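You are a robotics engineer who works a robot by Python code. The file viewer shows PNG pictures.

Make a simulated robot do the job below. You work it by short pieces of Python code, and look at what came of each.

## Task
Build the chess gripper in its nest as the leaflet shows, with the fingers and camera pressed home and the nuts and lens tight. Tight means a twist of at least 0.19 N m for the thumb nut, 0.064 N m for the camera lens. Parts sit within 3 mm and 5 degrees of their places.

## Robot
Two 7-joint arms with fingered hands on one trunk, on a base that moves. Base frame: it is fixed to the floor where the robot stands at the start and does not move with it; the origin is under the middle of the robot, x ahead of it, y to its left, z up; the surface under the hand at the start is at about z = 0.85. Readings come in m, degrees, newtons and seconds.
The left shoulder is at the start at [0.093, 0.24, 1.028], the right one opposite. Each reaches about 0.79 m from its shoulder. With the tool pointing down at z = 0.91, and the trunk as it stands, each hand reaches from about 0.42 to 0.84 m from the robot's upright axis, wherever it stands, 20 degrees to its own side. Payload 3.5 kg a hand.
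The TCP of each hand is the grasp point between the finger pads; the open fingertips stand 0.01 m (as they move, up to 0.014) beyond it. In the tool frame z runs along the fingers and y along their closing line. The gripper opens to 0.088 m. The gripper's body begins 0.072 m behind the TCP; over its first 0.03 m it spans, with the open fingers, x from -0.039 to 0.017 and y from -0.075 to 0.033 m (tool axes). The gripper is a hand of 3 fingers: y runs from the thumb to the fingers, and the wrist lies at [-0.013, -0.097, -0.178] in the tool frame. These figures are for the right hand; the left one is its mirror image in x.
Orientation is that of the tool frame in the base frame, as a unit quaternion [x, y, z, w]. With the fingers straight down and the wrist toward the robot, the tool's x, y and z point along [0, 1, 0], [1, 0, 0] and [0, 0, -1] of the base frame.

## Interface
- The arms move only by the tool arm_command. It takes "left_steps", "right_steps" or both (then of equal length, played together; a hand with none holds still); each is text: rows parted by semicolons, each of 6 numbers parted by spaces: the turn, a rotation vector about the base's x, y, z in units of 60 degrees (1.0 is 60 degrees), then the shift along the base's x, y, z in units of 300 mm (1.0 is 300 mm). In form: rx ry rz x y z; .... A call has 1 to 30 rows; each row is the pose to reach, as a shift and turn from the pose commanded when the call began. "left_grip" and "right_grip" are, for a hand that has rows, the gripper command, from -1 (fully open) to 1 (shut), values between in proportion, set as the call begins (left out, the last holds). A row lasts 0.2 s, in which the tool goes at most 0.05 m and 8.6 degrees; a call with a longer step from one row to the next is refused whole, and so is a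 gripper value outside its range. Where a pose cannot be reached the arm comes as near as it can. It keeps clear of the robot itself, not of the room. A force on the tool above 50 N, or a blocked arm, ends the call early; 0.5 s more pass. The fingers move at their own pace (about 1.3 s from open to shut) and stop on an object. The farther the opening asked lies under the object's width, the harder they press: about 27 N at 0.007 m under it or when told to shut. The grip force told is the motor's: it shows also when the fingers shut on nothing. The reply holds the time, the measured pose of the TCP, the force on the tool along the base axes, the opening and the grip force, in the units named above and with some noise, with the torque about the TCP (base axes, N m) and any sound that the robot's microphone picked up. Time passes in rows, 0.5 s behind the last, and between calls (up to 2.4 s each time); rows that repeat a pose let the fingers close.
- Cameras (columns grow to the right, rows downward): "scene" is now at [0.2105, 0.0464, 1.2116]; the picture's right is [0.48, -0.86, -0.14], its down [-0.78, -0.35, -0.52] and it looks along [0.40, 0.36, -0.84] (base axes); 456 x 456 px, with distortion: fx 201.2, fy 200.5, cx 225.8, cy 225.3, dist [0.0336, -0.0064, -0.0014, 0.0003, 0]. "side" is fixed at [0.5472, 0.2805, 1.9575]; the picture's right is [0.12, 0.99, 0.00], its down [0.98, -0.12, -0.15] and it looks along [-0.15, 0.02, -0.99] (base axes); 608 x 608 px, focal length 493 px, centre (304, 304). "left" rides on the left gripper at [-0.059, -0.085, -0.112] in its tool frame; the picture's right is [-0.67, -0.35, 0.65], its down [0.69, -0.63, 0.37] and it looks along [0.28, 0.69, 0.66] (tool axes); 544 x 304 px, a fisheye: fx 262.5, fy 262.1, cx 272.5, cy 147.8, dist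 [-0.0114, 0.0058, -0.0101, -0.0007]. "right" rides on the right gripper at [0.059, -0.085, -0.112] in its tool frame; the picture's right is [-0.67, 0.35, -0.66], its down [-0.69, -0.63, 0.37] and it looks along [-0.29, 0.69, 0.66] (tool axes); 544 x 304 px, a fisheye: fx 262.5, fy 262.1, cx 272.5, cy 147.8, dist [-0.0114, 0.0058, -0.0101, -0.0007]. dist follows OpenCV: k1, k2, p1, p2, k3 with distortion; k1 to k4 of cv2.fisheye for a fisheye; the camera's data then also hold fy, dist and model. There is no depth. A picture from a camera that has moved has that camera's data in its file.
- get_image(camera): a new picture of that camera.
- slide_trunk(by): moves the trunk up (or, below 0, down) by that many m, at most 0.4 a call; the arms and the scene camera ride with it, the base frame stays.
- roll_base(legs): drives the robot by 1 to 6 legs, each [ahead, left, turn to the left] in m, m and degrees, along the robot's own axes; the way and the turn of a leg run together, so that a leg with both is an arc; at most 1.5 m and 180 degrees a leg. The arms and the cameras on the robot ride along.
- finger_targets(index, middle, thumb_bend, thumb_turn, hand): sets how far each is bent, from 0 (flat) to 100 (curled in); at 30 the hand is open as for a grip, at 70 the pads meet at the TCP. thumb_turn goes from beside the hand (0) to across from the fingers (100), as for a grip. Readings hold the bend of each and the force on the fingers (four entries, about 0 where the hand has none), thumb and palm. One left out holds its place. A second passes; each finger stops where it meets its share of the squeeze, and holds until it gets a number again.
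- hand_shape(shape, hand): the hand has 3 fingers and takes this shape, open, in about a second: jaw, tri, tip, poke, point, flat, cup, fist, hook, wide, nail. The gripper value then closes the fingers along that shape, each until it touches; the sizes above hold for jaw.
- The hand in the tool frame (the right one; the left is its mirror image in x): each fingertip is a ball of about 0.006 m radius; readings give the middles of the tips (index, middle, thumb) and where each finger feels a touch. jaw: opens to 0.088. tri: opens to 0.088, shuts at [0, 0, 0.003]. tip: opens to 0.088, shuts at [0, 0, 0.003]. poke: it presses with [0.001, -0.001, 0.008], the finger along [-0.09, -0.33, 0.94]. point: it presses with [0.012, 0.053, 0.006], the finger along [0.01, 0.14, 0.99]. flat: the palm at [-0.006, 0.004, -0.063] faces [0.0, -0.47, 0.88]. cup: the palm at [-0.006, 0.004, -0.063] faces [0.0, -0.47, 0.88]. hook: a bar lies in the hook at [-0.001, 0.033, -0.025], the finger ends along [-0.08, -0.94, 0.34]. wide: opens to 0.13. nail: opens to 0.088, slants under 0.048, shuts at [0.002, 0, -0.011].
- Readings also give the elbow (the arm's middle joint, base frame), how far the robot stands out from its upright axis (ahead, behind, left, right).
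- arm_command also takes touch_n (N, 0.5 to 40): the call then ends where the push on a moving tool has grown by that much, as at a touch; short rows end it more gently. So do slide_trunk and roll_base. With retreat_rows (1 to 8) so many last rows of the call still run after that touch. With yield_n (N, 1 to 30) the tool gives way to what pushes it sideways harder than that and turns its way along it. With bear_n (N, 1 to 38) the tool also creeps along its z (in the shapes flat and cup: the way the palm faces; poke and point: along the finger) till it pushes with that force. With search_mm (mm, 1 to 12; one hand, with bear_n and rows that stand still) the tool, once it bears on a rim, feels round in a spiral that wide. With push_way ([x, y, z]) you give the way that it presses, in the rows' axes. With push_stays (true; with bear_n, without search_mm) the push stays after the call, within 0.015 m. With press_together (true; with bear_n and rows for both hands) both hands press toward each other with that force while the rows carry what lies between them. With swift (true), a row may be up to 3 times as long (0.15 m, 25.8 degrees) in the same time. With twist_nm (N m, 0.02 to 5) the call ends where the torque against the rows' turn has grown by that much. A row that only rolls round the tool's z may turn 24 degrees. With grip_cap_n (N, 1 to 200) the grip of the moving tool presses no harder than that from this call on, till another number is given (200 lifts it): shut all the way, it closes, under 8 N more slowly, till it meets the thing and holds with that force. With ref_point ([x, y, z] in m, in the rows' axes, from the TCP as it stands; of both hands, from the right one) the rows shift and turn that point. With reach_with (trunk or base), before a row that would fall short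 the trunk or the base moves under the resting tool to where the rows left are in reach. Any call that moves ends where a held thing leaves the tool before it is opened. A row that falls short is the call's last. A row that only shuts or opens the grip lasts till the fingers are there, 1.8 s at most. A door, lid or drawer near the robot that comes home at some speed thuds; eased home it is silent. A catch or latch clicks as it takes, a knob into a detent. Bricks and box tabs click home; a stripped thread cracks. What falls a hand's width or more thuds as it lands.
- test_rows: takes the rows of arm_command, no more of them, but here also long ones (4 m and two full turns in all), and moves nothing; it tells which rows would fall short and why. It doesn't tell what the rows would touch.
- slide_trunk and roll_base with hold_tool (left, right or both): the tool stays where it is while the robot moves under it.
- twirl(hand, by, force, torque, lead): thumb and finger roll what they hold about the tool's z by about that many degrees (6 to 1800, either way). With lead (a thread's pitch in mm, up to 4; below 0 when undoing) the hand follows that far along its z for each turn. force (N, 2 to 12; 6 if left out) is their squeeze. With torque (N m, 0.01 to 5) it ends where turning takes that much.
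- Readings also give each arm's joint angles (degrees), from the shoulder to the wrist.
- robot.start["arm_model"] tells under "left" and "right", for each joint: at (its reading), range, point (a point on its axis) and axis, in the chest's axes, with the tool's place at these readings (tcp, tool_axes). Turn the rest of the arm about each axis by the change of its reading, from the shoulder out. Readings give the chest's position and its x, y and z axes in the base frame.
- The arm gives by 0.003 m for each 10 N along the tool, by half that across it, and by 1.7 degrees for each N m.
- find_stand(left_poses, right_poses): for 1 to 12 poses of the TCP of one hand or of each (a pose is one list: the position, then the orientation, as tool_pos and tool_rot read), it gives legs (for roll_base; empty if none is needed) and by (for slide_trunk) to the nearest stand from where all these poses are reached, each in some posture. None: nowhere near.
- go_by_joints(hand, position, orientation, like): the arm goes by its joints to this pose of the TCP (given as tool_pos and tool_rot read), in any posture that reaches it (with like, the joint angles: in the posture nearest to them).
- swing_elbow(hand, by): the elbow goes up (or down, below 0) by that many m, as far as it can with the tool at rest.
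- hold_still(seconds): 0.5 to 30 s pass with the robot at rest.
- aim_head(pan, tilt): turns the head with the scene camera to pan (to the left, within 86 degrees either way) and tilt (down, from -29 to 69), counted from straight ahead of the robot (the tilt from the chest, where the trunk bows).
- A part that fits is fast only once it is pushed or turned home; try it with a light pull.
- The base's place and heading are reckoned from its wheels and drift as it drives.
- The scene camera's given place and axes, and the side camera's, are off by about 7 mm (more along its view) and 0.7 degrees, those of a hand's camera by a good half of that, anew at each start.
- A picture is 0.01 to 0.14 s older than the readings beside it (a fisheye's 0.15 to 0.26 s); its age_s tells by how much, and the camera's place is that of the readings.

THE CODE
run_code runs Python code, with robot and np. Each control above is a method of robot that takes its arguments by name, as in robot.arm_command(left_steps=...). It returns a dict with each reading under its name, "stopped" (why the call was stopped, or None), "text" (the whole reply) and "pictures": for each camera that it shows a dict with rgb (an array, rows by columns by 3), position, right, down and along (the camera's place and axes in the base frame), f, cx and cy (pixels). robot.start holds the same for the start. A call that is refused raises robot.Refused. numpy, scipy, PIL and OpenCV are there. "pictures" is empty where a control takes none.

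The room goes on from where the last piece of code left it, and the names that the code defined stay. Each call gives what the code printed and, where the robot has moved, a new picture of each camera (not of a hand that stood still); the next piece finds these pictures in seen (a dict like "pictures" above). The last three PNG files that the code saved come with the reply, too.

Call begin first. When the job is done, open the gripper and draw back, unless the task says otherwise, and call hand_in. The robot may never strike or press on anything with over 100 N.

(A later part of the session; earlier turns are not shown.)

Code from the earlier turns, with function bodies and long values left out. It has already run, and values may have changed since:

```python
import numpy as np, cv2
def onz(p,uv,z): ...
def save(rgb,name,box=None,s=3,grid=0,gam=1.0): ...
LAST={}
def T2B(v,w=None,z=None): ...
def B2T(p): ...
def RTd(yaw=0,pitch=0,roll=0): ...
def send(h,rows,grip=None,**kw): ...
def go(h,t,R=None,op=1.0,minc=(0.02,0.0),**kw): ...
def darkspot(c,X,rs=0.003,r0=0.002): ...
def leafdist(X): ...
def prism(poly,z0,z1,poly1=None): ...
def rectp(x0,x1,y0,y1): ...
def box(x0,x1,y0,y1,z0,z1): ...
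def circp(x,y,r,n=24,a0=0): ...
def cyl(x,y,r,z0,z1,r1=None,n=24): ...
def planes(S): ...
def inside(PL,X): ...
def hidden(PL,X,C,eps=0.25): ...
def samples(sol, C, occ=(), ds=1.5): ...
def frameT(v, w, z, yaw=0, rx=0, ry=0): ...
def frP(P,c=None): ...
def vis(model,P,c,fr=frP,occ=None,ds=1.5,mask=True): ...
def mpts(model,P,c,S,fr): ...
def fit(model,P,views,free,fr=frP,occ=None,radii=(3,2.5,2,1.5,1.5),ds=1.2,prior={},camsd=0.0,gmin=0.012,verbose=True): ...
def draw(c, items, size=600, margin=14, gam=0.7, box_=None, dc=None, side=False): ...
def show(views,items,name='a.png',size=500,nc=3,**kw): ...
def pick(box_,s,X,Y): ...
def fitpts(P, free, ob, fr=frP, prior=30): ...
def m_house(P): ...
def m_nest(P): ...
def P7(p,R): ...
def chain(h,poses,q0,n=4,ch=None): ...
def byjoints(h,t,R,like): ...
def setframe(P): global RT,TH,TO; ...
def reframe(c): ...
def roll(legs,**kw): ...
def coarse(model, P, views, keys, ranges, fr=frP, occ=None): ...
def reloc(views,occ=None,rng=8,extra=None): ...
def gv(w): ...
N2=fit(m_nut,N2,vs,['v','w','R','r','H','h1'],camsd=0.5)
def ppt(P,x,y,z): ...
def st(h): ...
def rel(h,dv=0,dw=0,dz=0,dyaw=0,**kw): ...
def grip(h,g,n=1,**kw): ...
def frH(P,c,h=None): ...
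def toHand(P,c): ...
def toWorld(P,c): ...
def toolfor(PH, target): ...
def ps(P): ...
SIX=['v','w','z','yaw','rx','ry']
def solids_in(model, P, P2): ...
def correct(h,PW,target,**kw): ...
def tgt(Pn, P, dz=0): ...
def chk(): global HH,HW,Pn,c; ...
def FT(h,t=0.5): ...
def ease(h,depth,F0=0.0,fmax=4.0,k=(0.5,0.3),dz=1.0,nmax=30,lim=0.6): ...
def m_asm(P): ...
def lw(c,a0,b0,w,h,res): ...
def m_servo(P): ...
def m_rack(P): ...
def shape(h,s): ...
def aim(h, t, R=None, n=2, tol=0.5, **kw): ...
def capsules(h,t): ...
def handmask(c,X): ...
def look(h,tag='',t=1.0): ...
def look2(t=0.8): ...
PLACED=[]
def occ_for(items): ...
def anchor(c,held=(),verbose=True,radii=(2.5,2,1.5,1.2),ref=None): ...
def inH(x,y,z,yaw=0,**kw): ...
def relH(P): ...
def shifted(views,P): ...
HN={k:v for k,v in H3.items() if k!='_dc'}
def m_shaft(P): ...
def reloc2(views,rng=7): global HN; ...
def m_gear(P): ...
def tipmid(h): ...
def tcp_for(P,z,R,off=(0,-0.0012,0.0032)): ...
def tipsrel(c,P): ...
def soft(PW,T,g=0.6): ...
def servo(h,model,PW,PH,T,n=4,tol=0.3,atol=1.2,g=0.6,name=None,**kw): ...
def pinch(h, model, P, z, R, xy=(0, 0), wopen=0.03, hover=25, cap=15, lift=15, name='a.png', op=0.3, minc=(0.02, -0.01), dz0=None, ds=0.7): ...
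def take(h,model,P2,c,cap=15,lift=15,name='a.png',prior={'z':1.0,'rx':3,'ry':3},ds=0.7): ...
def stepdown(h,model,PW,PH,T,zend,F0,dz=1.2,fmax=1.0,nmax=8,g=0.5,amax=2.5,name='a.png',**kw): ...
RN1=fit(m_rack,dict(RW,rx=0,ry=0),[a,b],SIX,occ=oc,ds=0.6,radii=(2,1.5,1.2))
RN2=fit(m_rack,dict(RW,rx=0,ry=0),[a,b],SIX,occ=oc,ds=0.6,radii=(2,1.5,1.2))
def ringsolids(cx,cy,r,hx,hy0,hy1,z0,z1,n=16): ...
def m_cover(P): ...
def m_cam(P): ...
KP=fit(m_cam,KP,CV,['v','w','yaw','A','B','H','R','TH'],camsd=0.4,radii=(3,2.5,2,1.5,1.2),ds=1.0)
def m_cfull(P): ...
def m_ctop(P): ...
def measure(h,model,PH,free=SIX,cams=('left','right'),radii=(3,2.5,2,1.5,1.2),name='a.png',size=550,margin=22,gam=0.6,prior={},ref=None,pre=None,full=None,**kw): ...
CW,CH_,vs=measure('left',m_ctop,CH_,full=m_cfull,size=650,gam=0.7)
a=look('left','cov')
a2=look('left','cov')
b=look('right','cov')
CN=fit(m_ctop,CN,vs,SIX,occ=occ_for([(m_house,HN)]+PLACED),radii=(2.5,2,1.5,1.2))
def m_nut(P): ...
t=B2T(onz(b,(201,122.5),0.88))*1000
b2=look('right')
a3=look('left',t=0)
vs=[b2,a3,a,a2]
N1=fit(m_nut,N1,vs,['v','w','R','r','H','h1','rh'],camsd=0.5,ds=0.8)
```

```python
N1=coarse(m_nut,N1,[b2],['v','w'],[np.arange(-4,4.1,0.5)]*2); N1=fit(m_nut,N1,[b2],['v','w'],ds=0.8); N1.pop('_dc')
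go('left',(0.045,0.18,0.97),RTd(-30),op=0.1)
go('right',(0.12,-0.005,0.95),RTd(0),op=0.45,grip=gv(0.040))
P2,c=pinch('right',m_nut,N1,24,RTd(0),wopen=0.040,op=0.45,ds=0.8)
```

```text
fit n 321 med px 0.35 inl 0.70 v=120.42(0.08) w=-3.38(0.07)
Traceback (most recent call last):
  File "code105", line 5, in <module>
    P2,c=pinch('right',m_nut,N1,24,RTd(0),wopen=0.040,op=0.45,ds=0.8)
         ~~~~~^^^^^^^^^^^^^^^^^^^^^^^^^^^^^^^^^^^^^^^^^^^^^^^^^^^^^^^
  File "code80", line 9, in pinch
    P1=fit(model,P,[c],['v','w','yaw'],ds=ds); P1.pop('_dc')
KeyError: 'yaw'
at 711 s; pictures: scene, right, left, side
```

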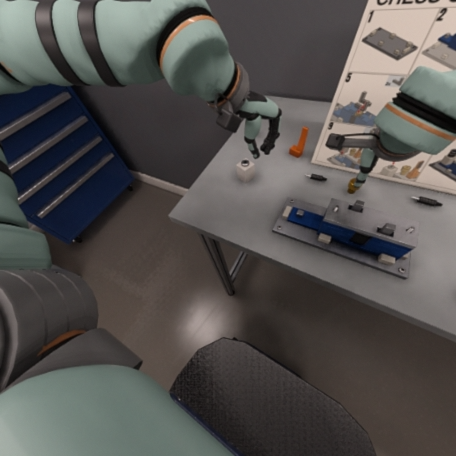

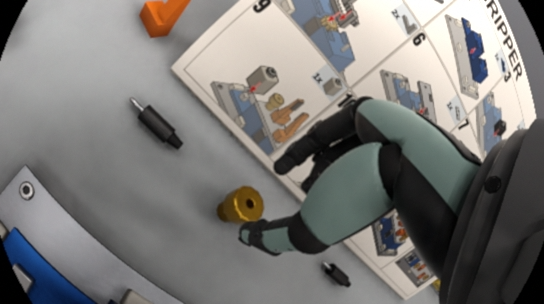

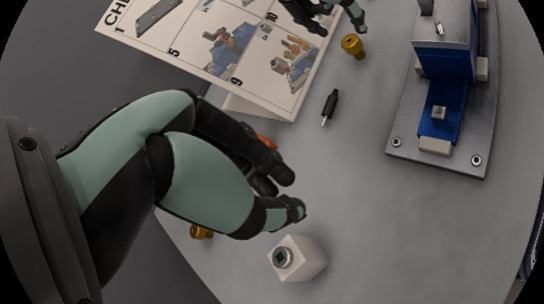

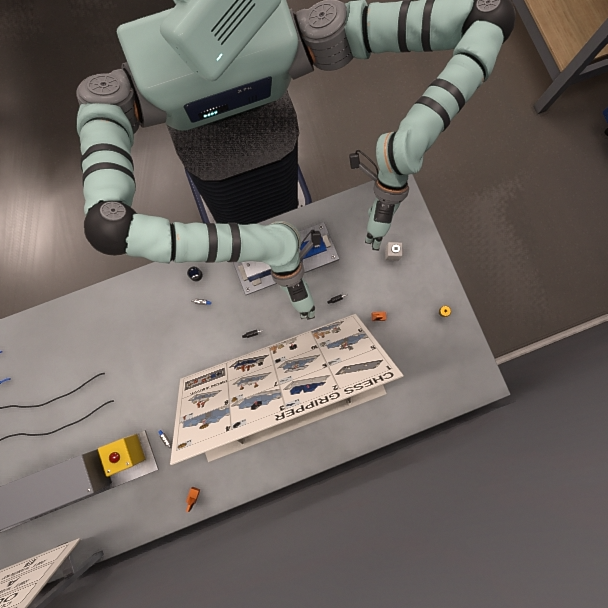

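```python
import inspect
print(N1); print(N2); print(KP); print(HN); print(CN); print(RN1,RN2)
cR=look('right'); cL=look('left',t=0)
sc=robot.get_image(camera='scene')['pictures']['scene']; sd=robot.get_image(camera='side')['pictures']['side']
save(cR['rgb'],'a.png',s=2,gam=0.7); save(sc['rgb'],'b.png',s=2,gam=0.8); save(sd['rgb'],'c.png',s=1.6,gam=0.8)
```

```text
{'v': 120.41628405457679, 'w': -3.378270486916201, 'z': 850, 'R': 12.037219566608863, 'r': 7.365104010728684, 'H': 29.675772346503372, 'h1': 16.458387430314925, 'c': 1.0, 'rh': 2.716177228678344}
{'v': 247.7860694895919, 'w': 289.1972197712874, 'z': 850, 'R': 11.995806956163825, 'r': 7.5566691198365685, 'H': 29.86223643606541, 'h1': 16.027809711768793, '_dc': array([[ 0.2252,  0.279 ,  0.4035],
       [-0.0709, -0.772 , -0.2143],
       [-0.1747,  0.4882, -0.1039]])}
{'v': 80.15698063416644, 'w': 235.24125882002542, 'z': 850, 'yaw': -23.130717235522123, 'A': 15.891141657776332, 'B': 15.512750854993719, 'H': 41.267140831628815, 'R': 9.61620483924087, 'TH': 47.54587290181422}
{'v': 0.24923685998665968, 'w': -31.868212076135368, 'z': 858.2737116831053, 'yaw': -0.3517913783940387, 'W': 24.89189772706509, 'L': 64.97011831957552, 'H': 48.86228015914483, 'G': 12.660820787064056, 'C': 38.3217485786989, 'IW': 9.37085937284708, 'IG': 17.33896214762754, 'S': 53.231003032212605, 'SH': 66.04363966557344, 'PW': 17.888061566616493, 'PL': 126.71819225375415, 'PH': 8.46851855338249, 'LH': 13.31760315618261, 'CH': 38.991522920960165, 'PY': 108.36353765459856, 'PZ': 19.19866977699003, 'WI': 20.64836031878557, 'SR': 2.763249275576182, 'LW': 22.170251275725846, 'FH': 9.012731076770656, 'PS': 5.666026807476676, 'rx': 0, 'ry': 0}
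{'v': 0.17183036438827026, 'w': -31.74276154081021, 'z': 907.3207683074479, 'yaw': -0.6167963393566068, 'W': 24.82773834867897, 'L': 64.94316044797458, 'H': 0.01, 'S': 53.13440084423604, 'r': 3.5731547243903448, 'x0': 9.241985418450085, 'x1': 20.763466846141434, 'y0': 12.856741906005386, 'y1': 35.30258914803633, 'T': 8.0, 'rx': 0, 'ry': 0}
{'v': 16.115528778990793, 'w': -8.807110896857532, 'z': 897.2562198871622, 'yaw': 178.27952813597392, 'U': 4.784397237055631, 'V': 5.635168500570511, 'H': 34.3267041682063, 'xr': 0.9619133268999672, 'L': 44.12917356163303, 'BH': 9.29444269250863, 'n': 6, 'y0': 8.29859563071994, 'p': 6.263622513390279, 'xt': 5.120303550299221, 't0': 2.3918576791957147, 't1': 0.753215727843767, 'rx': 0.3733325419906031, 'ry': 1.0001192484297798} {'v': -15.494431378550978, 'w': -55.17224324238989, 'z': 897.447658167017, 'yaw': -0.38118612947836766, 'U': 4.784397237055631, 'V': 5.635168500570511, 'H': 34.3267041682063, 'xr': 0.9619133268999672, 'L': 44.12917356163303, 'BH': 9.29444269250863, 'n': 6, 'y0': 8.29859563071994, 'p': 6.263622513390279, 'xt': 5.120303550299221, 't0': 2.3918576791957147, 't1': 0.753215727843767, 'rx': 0.179012415556786, 'ry': 0.6826850081258513}
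at 712 s; pictures: scene, side, a.png, b.png, c.png
```

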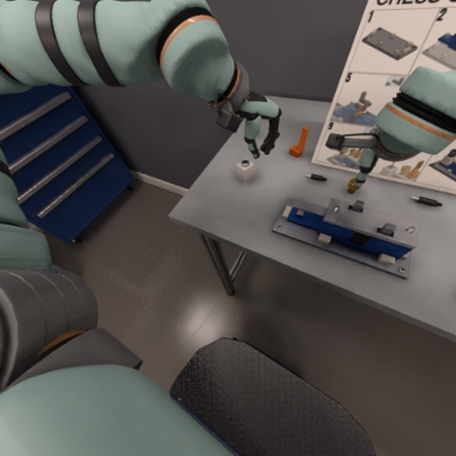

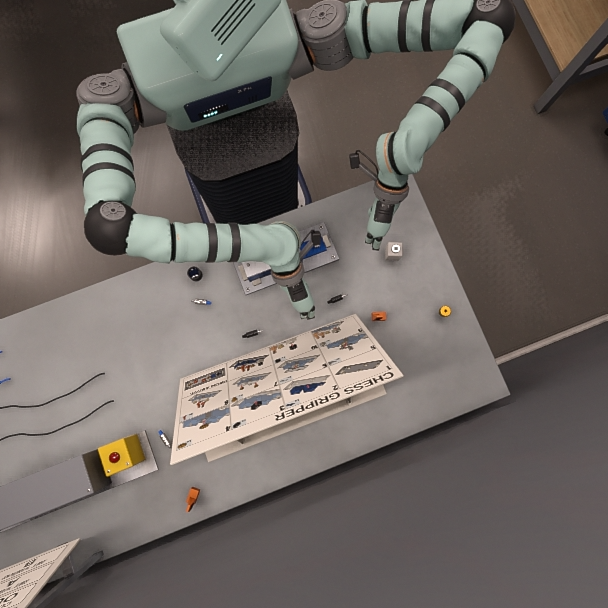

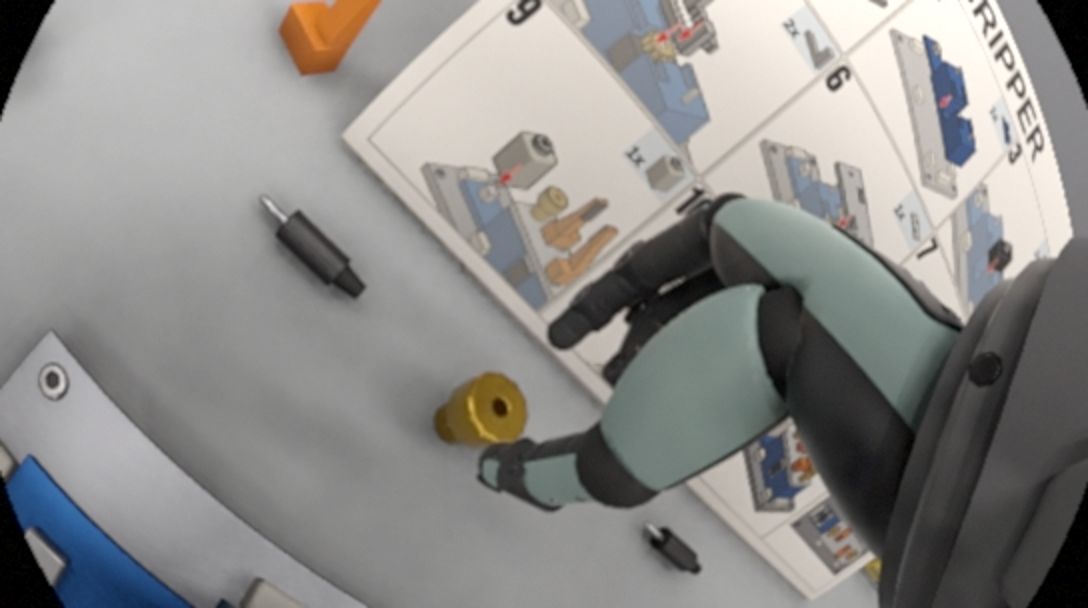

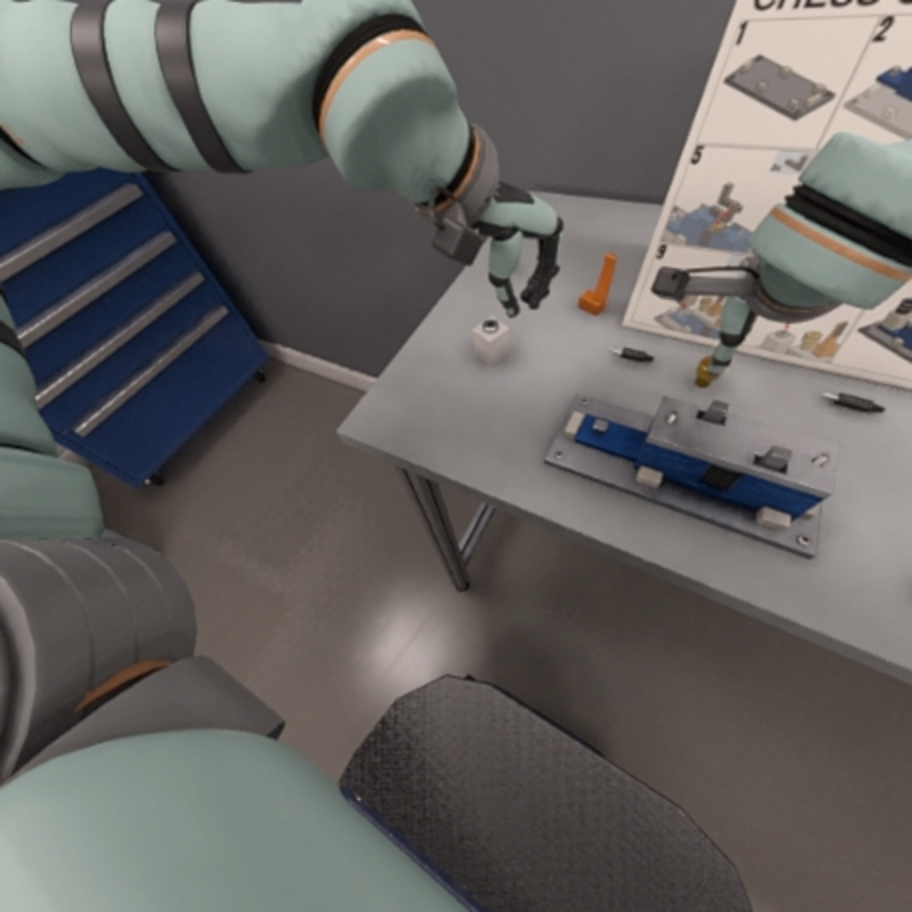

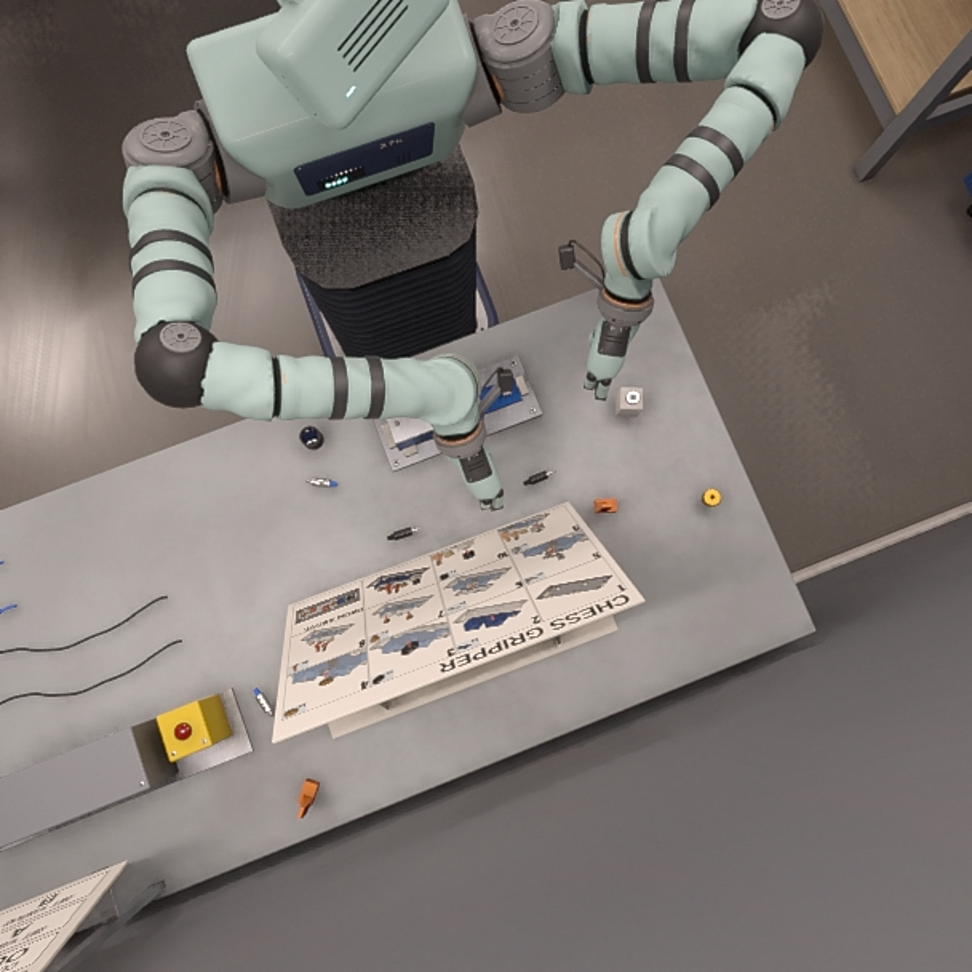

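```python
N1.update(yaw=0,rx=0,ry=0); N2.pop('_dc',None); N2.update(c=1.0,rh=2.72,yaw=0,rx=0,ry=0)
FIVE=['v','w','z','rx','ry']
def pinchR(h,model,P,z,R,wopen=0.04,hover=25,name='a.png',op=0.45,minc=(0.02,-0.01),ds=0.7):
    def tcp(P,zz):
        off=tipmid(h); off=np.array([0,off[1]*0.7,0.003]); return B2T(T2B(ppt(P,0,0,zz))-R.apply(off))
    go(h,tcp(P,z+hover),R,op=op,step=0.012,grip=gv(wopen),minc=minc); c=look(h)
    P1=coarse(model,P,[c],['v','w'],[np.arange(-4,4.1,1)]*2)
    P1=fit(model,P1,[c],['v','w'],ds=ds); P1.pop('_dc')
    r=go(h,tcp(P1,z),R,op=op,step=0.004,touch_n=2,minc=minc)
    if r['stopped']: raise RuntimeError('touch on the way down')
    for i in range(4):
        c=look(h); P2=fit(model,P1,[c],['v','w','z'],ds=ds,prior={'z':0.4},radii=(2.5,2,1.5,1.2)); P2.pop('_dc')
        m=B2T(c['tp']+c['tR'].apply(tipmid(h)*[1,0.7,1])); e=(ppt(P2,0,0,z)-m)*1000; print('tips off',e.round(1),tipsrel(c,P2)[[0,2]].tolist())
        if (np.abs(e[:2]).max()<0.6 and abs(e[2])<1.0) or i==3: break
        rel(h,*(e*0.7),step=0.002)
    if name: show([c],[(model,P2)],name,size=500,margin=25,gam=0.6)
    return P2,c
def takeR(h,model,P2,c,cap=8,lift=15,name='a.png',prior={'z':1.0,'rx':3,'ry':3},ds=0.7):
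    grip(h,1.0,grip_cap_n=cap); Q=toHand(P2,c)
    rel(h,dz=lift,step=0.004); c=look(h); st(h)
    Q=coarse(model,Q,[c],['v','w'],[np.arange(-3,3.1,0.75)]*2,fr=frH)
    PH=fit(model,Q,[c],FIVE,fr=frH,radii=(2.5,2,1.5,1.2),ds=ds,prior=prior); PH.pop('_dc'); print('world',ps(toWorld(PH,c)),tipsrel(c,toWorld(PH,c))[[0,2]].tolist())
    if name: show([c],[(model,PH,frH)],name,size=550,margin=20,gam=0.6)
    return PH
P2,c=pinchR('right',m_nut,N1,24,RTd(0))
st('right')
```

```text
fit n 323 med px 0.24 inl 0.83 v=121.61(0.06) w=-3.16(0.05)
fit n 254 med px 0.29 inl 0.79 v=121.23(0.27) w=-2.83(0.16) z=849.93(0.32)
tips off [-1.4 -0.2  1.3] [[27.6, 0.0, 22.2], [-25.2, 0.4, 23.3]]
fit n 269 med px 0.30 inl 0.79 v=121.18(0.26) w=-3.52(0.16) z=849.89(0.31)
tips off [ 0.  -0.5  0.1] [[26.2, 0.3, 23.3], [-26.5, 0.7, 24.4]]
right T [121.4  -2.8 877.1] F [ 0.1  0.1 -0.2] M [ 0.02 -0.01 -0.01] w 0.0378 gf 0.1 ff [0.0, 0.1, 0.0, 0.1, 0.0, 0.1] tips [[-0.4, 25.8, 4.6], [-6.7, -2.8, -40.0], [-0.2, -26.9, 3.2]]
at 718 s; pictures: scene, right, side, a.png
```

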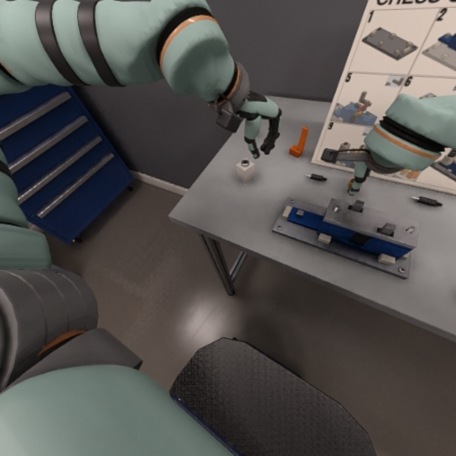

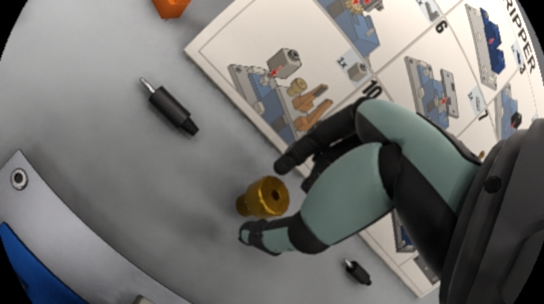

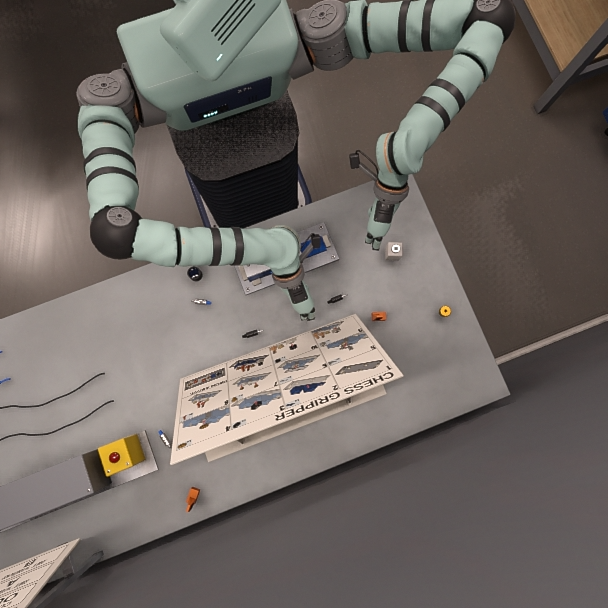

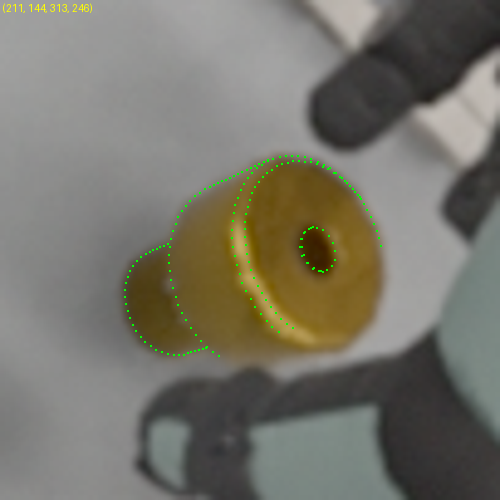

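```python
PH=takeR('right',m_nut,P2,c,cap=8,lift=15)
print(ps(PH))
```

```text
right T [122.1  -1.9 877.2] F [ 0.  -0.1  0. ] M [ 0.    0.02 -0.05] w 0.0184 gf 7.4 ff [7.1, 0.1, 0.0, 0.0, 7.0, 0.0] tips [[1.2, 14.0, 3.7], [-6.6, -3.7, -47.1], [0.6, -15.9, 2.4]]
right T [123.2  -1.7 892.8] F [ 0.1  0.  -0.5] M [-0.02 -0.   -0.03] w 0.018 gf 8.0 ff [7.4, 0.0, 0.1, 0.0, 7.4, 0.1] tips [[1.2, 14.0, 3.7], [-6.6, -3.6, -49.0], [0.6, -15.9, 2.4]]
fit n 190 med px 0.23 inl 0.87 v=-1.89(0.42) w=0.36(0.27) z=-27.67(0.59) rx=1.60(0.31) ry=2.71(0.44)
world v=120.58 w=-2.64 z=864.73 yaw=0.00 rx=1.35 ry=2.42 [[14.7, 1.5, 24.7], [-15.2, 1.0, 24.6]]
v=-1.89 w=0.36 z=-27.67 yaw=0.19 rx=1.60 ry=2.71
at 723 s; pictures: scene, right, side, a.png
```

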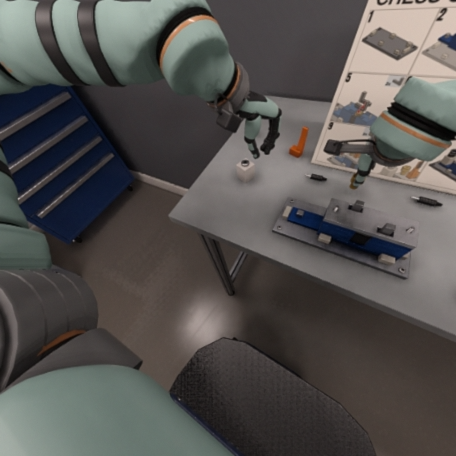

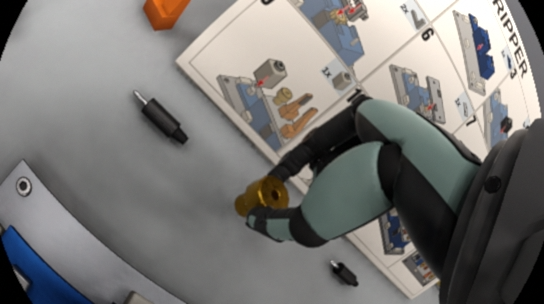

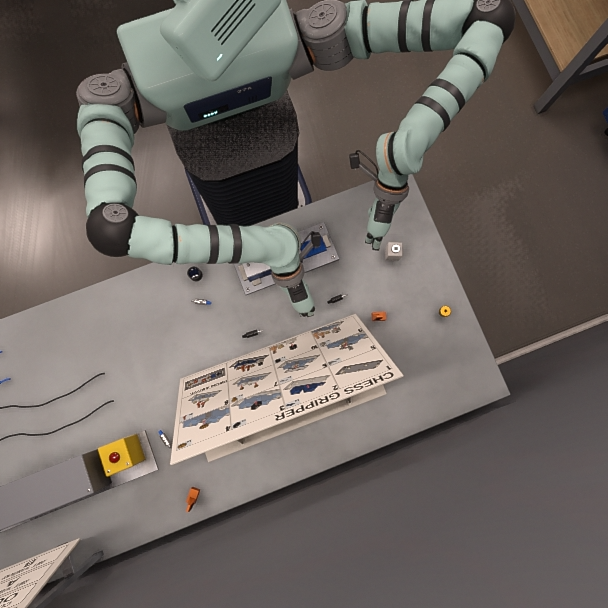

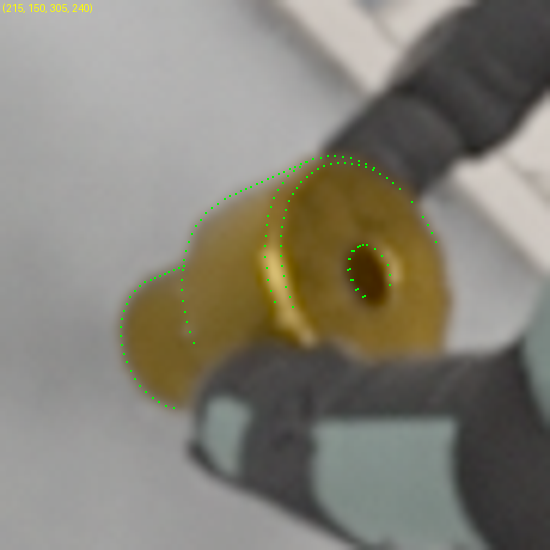

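```python
print(LAST['right_touch'])
rel('right',dz=75,step=0.012)
go('left',np.array([0.045,0.115,0.95]),RTd(-30),op=0.1,step=0.015)
go('right',np.array([0.06,-0.03,0.968]),RTd(0),op=0.3,step=0.012)
L=look2(); st('right'); print(LAST['right_touch'])
PW=toWorld(PH,L['right'])
show([L['left'],L['right']],[(m_nut,PW)],'a.png',size=600,margin=25,gam=0.6,side=True)
```

```text
[[0.0016, 0.0113, 0.0038], None, [-0.0003, -0.0133, 0.0013]]
right T [ 60.3 -30.3 967.9] F [-0.1  0.1 -0.7] M [-0.01  0.01 -0.01] w 0.0188 gf 7.7 ff [6.9, 0.1, 0.1, 0.0, 6.8, 0.1] tips [[1.2, 14.0, 3.7], [-7.1, -1.9, -49.9], [0.4, -17.5, 2.4]]
[[0.0005, 0.0108, 0.0031], None, [-0.0007, -0.0125, 0.0017]]
at 728 s; pictures: scene, right, left, side, a.png
```

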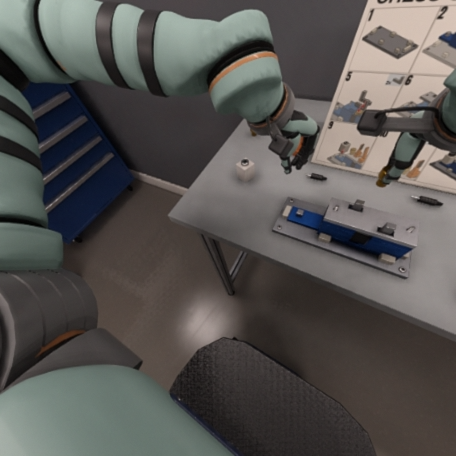

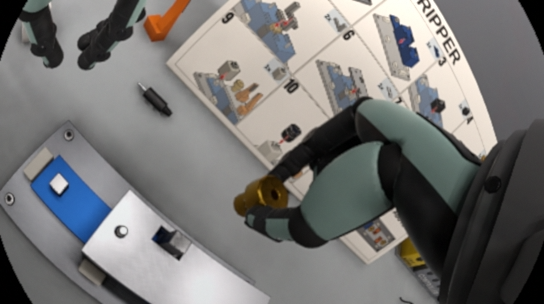

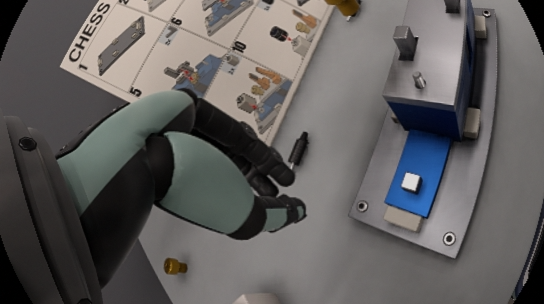

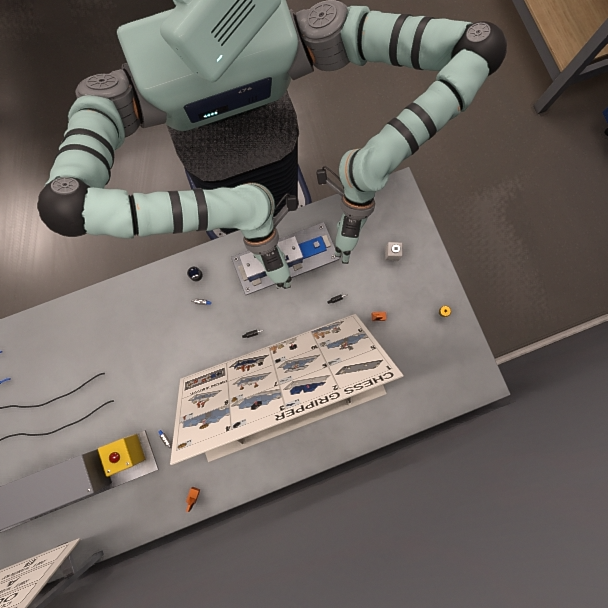

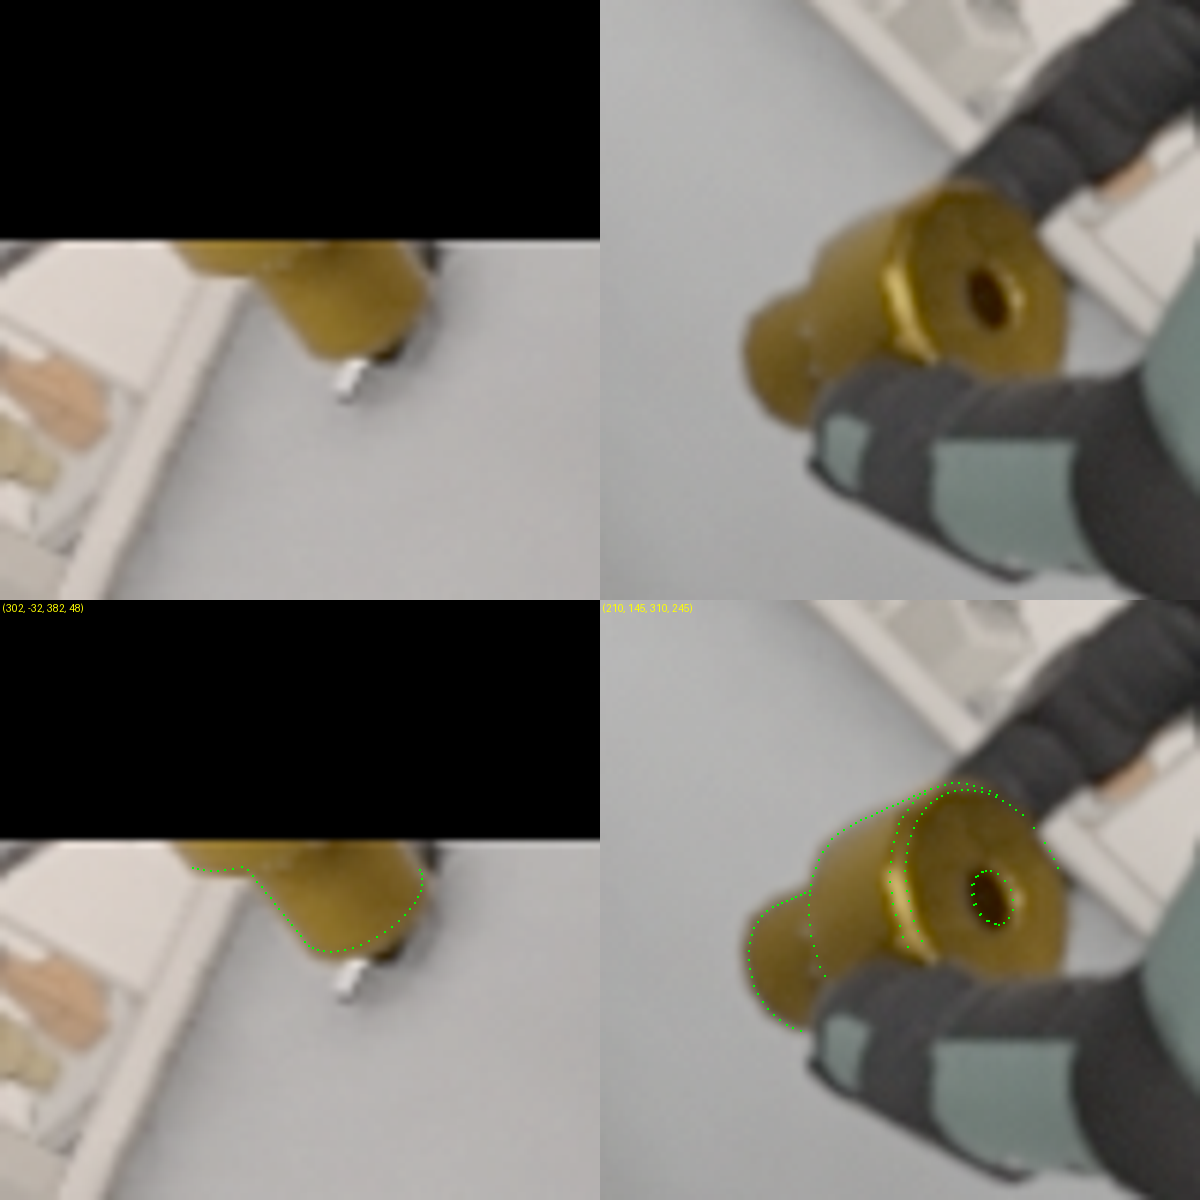

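```python
PHn=dict(PH)
T=inH(0,-53.23,66+14,yaw=20)
p,R=toolfor(PH,T); print(B2T(p))
go('right',B2T(p)+[0,0,0.003],R,op=0.3,step=0.012)
go('left',np.array([0.06,0.03,0.962]),RTd(-35),op=0.1,step=0.015)
PW,PH,vs=measure('right',m_nut,PH,free=FIVE,pre=2)
st('right'); st('left')
```

```text
[ 0.0003 -0.0845  0.966 ]
anchor left [-0.4  0.7 -0.7]; anchor right [0.9 0.4 0.1]; fit n 353 med px 0.33 inl 0.76 v=-0.01(0.13) w=-85.65(0.12) z=939.95(0.12) rx=0.98(0.25) ry=-1.43(0.25)
 in housing: x=0.07 y=-53.78 z=81.68 yaw=19.96 rx=0.98 ry=-1.43
 in hand: v=-1.90 w=-0.13 z=-28.09 yaw=0.16 rx=2.44 ry=1.50
right T [  0.8 -83.9 967.8] F [-0.1 -0.1 -0.7] M [ 0.    0.   -0.02] w 0.019 gf 7.9 ff [7.3, 0.0, 0.0, 0.0, 7.3, 0.1] tips [[1.3, 13.9, 3.1], [-7.1, -1.9, -49.9], [0.1, -18.5, 2.3]]
left T [ 58.9  29.8 960.4] F [-0.2  0.1 -0.4] M [-0.01  0.    0.01] w 0.0073 gf 0.0 ff [0.1, 0.0, 0.1, 0.0, 0.0, 0.0] tips [[-5.2, 10.6, 3.5], [9.1, 11.0, 3.5], [-0.1, -10.7, 3.1]]
at 733 s; pictures: scene, right, left, side, a.png
```

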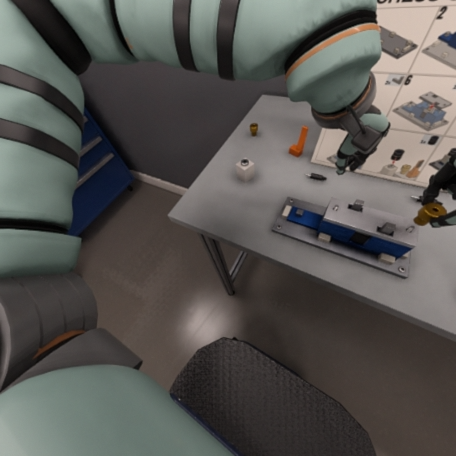

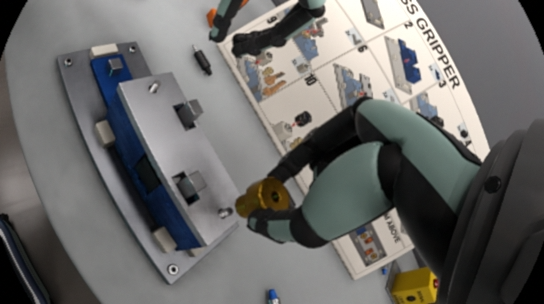

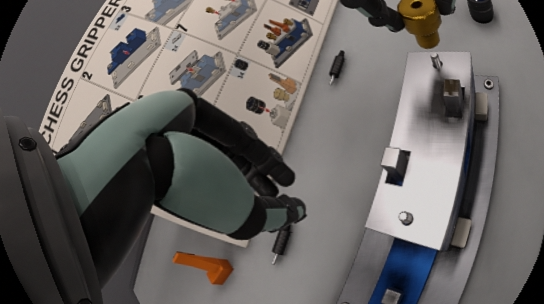

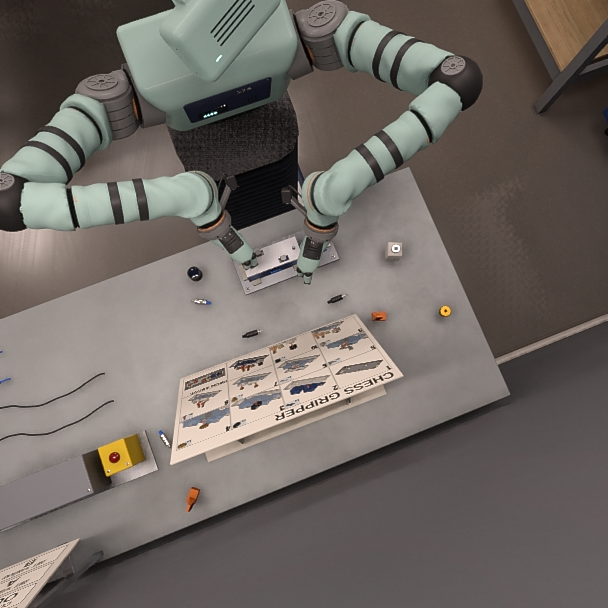

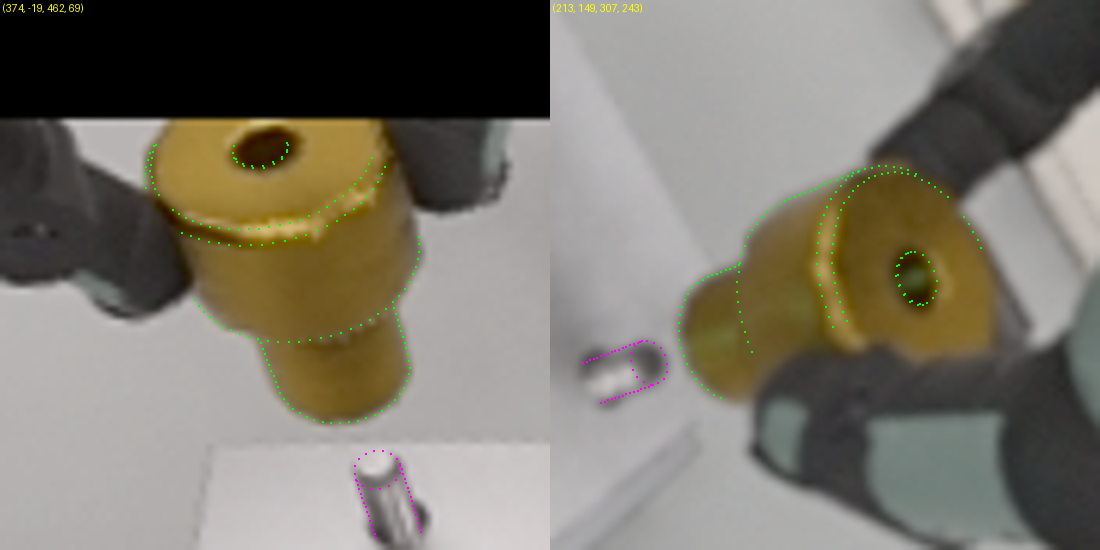

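```python
rel('left',dw=-8,dv=3,step=0.006)
def Tn(P,y,z): 
    T=inH(0,y,z); T['yaw']=P['yaw']; return T
PW,PH,vs=servo('right',m_nut,PW,PH,Tn(PW,-53.23,69.5),n=4,tol=0.3,atol=1.0,free=FIVE,name='a.png')
st('right')
```

```text
anchor left [ 0.1  0.2 -0.3]; anchor right [ 0.5  0.3 -0.8];  in housing: x=0.24 y=-52.09 z=70.97 yaw=20.00 rx=0.48 ry=-0.59
 in hand: v=-2.04 w=0.85 z=-27.41 yaw=0.15 rx=2.68 ry=1.27
anchor left [ 0.1  0.3 -0.2]; anchor right [-0.5 -0.1  0.3];  in housing: x=0.47 y=-53.09 z=68.77 yaw=19.89 rx=-0.16 ry=-0.56
 in hand: v=-1.88 w=0.64 z=-27.63 yaw=0.16 rx=2.40 ry=1.44
anchor left [ 0.1  0.2 -0.2]; anchor right [ 0.  -0.7  0.1];  in housing: x=-0.08 y=-52.85 z=69.25 yaw=19.91 rx=-0.14 ry=-0.02
 in hand: v=-1.79 w=0.65 z=-27.71 yaw=0.16 rx=2.55 ry=1.37
anchor left [ 0.1  0.1 -0.2]; anchor right [1.3 0.  0.3];  in housing: x=-0.25 y=-52.17 z=69.24 yaw=19.96 rx=0.52 ry=-1.69
 in hand: v=-1.33 w=1.28 z=-27.54 yaw=0.09 rx=2.60 ry=-0.32
right T [  1.8 -84.4 955.3] F [-0.  -0.1 -0.9] M [-0.02  0.01 -0.02] w 0.0189 gf 8.2 ff [7.2, 0.1, 0.1, 0.0, 7.3, 0.1] tips [[1.3, 13.9, 3.1], [-7.1, -1.9, -49.9], [1.4, -17.7, 2.7]]
at 740 s; pictures: scene, right, left, side, a.png
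```

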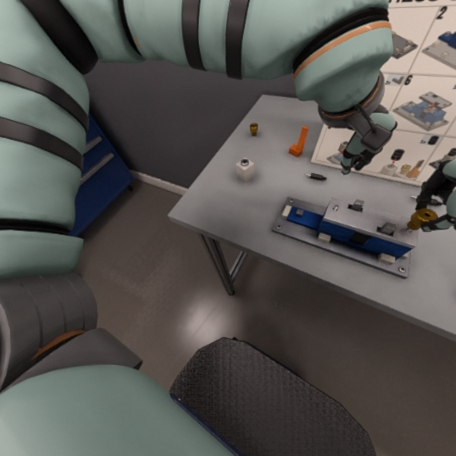

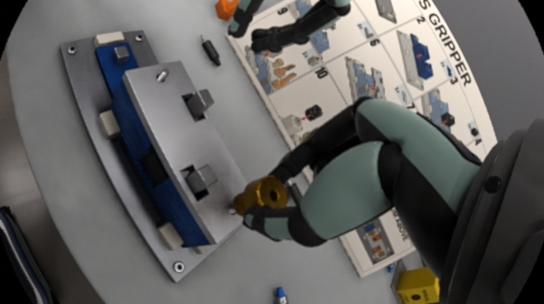

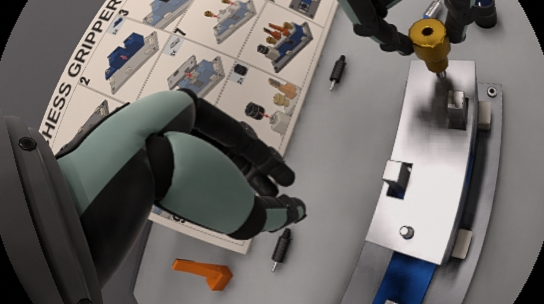

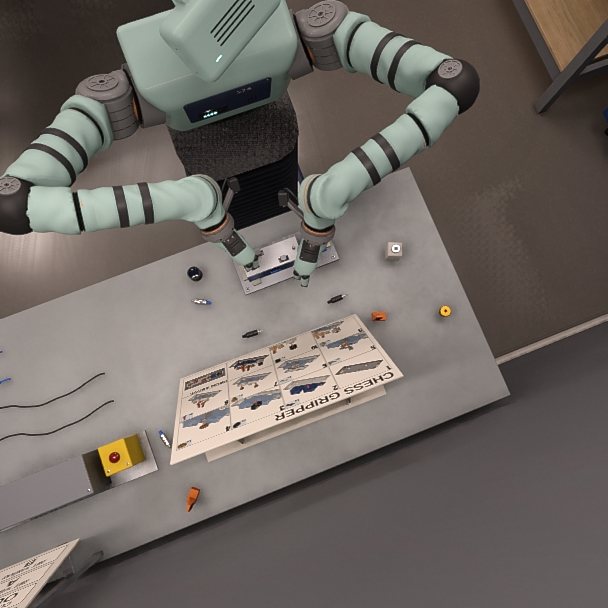

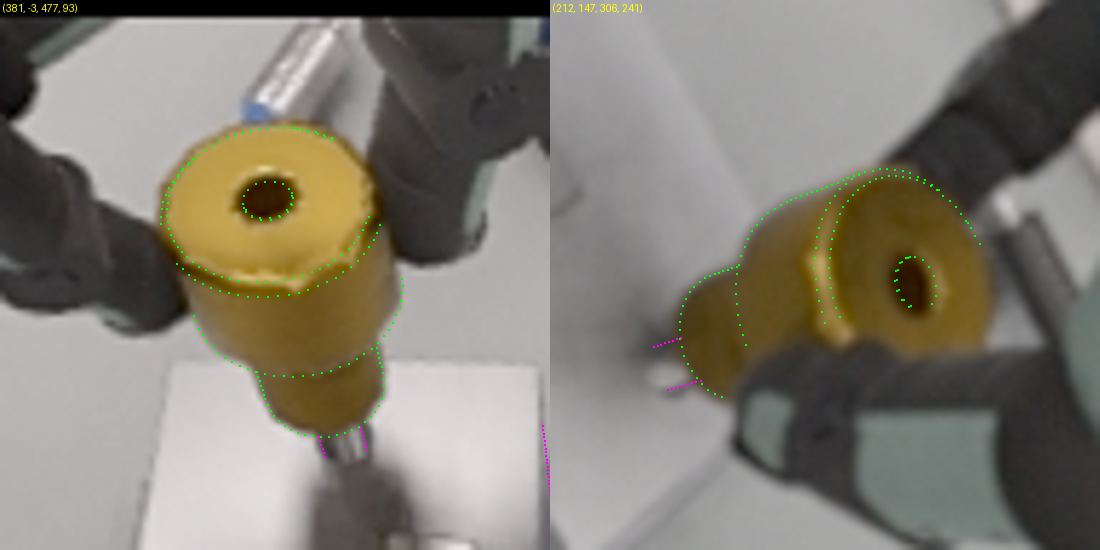

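```python
rel('right',dv=0.2,dw=-0.7)
PW,PH,vs=measure('right',m_nut,PH,free=FIVE,name=None,verbose=False)
PW,PH,vs=stepdown('right',m_nut,PW,PH,Tn(PW,-53.23,60),HN['z']+60,-0.8,dz=1.0,fmax=1.2,nmax=8,amax=4,free=FIVE)
st('right')
```

```text
anchor left [ 0.1  0.1 -0.2]; anchor right [1.  0.2 0.6];  in housing: x=0.17 y=-53.32 z=69.67 yaw=19.96 rx=0.11 ry=-1.25
 in hand: v=-1.45 w=0.74 z=-27.54 yaw=0.11 rx=2.20 ry=0.12
anchor left [0.1 0.2 0.1]; anchor right [ 0.9  0.5 -0.1];  in housing: x=-0.21 y=-53.15 z=68.81 yaw=19.96 rx=0.26 ry=-0.63
 in hand: v=-1.65 w=0.78 z=-27.84 yaw=0.13 rx=2.34 ry=0.74
   F [-0.   0.2 -0.8]
anchor left [-0.1 -0.1  0.3]; anchor right [0.9 0.4 1. ];  in housing: x=0.33 y=-54.52 z=67.30 yaw=19.96 rx=-0.31 ry=0.64
 in hand: v=-1.57 w=-0.54 z=-28.32 yaw=0.18 rx=1.74 ry=1.98
   F [ 0.1 -0.1 -0.7]
anchor left [0.  0.2 0. ]; anchor right [ 0.3  0.4 -1. ];  in housing: x=-0.13 y=-53.32 z=67.39 yaw=19.99 rx=0.36 ry=0.25
 in hand: v=-1.88 w=0.64 z=-27.77 yaw=0.16 rx=2.46 ry=1.59
   F [ 0.2  0.1 -0.7]
anchor left [ 0.1  0.1 -0.2]; anchor right [ 1.  -0.7  0.4];  in housing: x=-0.24 y=-53.42 z=66.00 yaw=19.95 rx=0.09 ry=-0.50
 in hand: v=-1.58 w=0.46 z=-27.75 yaw=0.14 rx=2.18 ry=0.85
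   F [ 0.2  0.  -0.9]
anchor left [0.  0.2 0.1]; anchor right [ 0.3  0.  -0.3];  in housing: x=-0.16 y=-53.53 z=64.91 yaw=19.95 rx=0.24 ry=0.23
 in hand: v=-1.73 w=0.50 z=-27.87 yaw=0.16 rx=2.37 ry=1.56
   F [-0.2 -0.1 -0.6]
anchor left [0.  0.2 0. ]; anchor right [ 0.2 -0.2  0.3];  in housing: x=-0.23 y=-53.92 z=64.51 yaw=19.98 rx=-0.17 ry=0.60
 in hand: v=-1.85 w=-0.12 z=-27.61 yaw=0.17 rx=1.95 ry=1.90
   F [ 0.2  0.  -1. ]
anchor left [0.1 0.2 0. ]; anchor right [ 0.9 -0.6  0.3];  in housing: x=-0.01 y=-52.78 z=62.53 yaw=19.96 rx=0.08 ry=0.38
 in hand: v=-1.97 w=0.34 z=-27.64 yaw=0.17 rx=2.17 ry=1.68
   F [-0.4  0.2 -0.6]
anchor left [ 0.1 -0.1  0.2]; anchor right [ 0.7  0.4 -0.6];  in housing: x=-0.38 y=-53.19 z=61.72 yaw=19.97 rx=0.76 ry=1.84
 in hand: v=-2.47 w=0.86 z=-27.61 yaw=0.22 rx=2.83 ry=3.09
   F [ 0.3 -1.  -1.2]
right T [  2.3 -84.  947.1] F [ 0.3 -1.  -1.2] M [ 0.    0.01 -0.02] w 0.0185 gf 8.2 ff [7.6, 0.0, 0.0, 0.0, 7.3, 0.0] tips [[0.2, 13.6, 3.2], [-7.1, -1.9, -49.9], [1.6, -17.2, 2.4]]
at 752 s; pictures: scene, right, side, a.png
```

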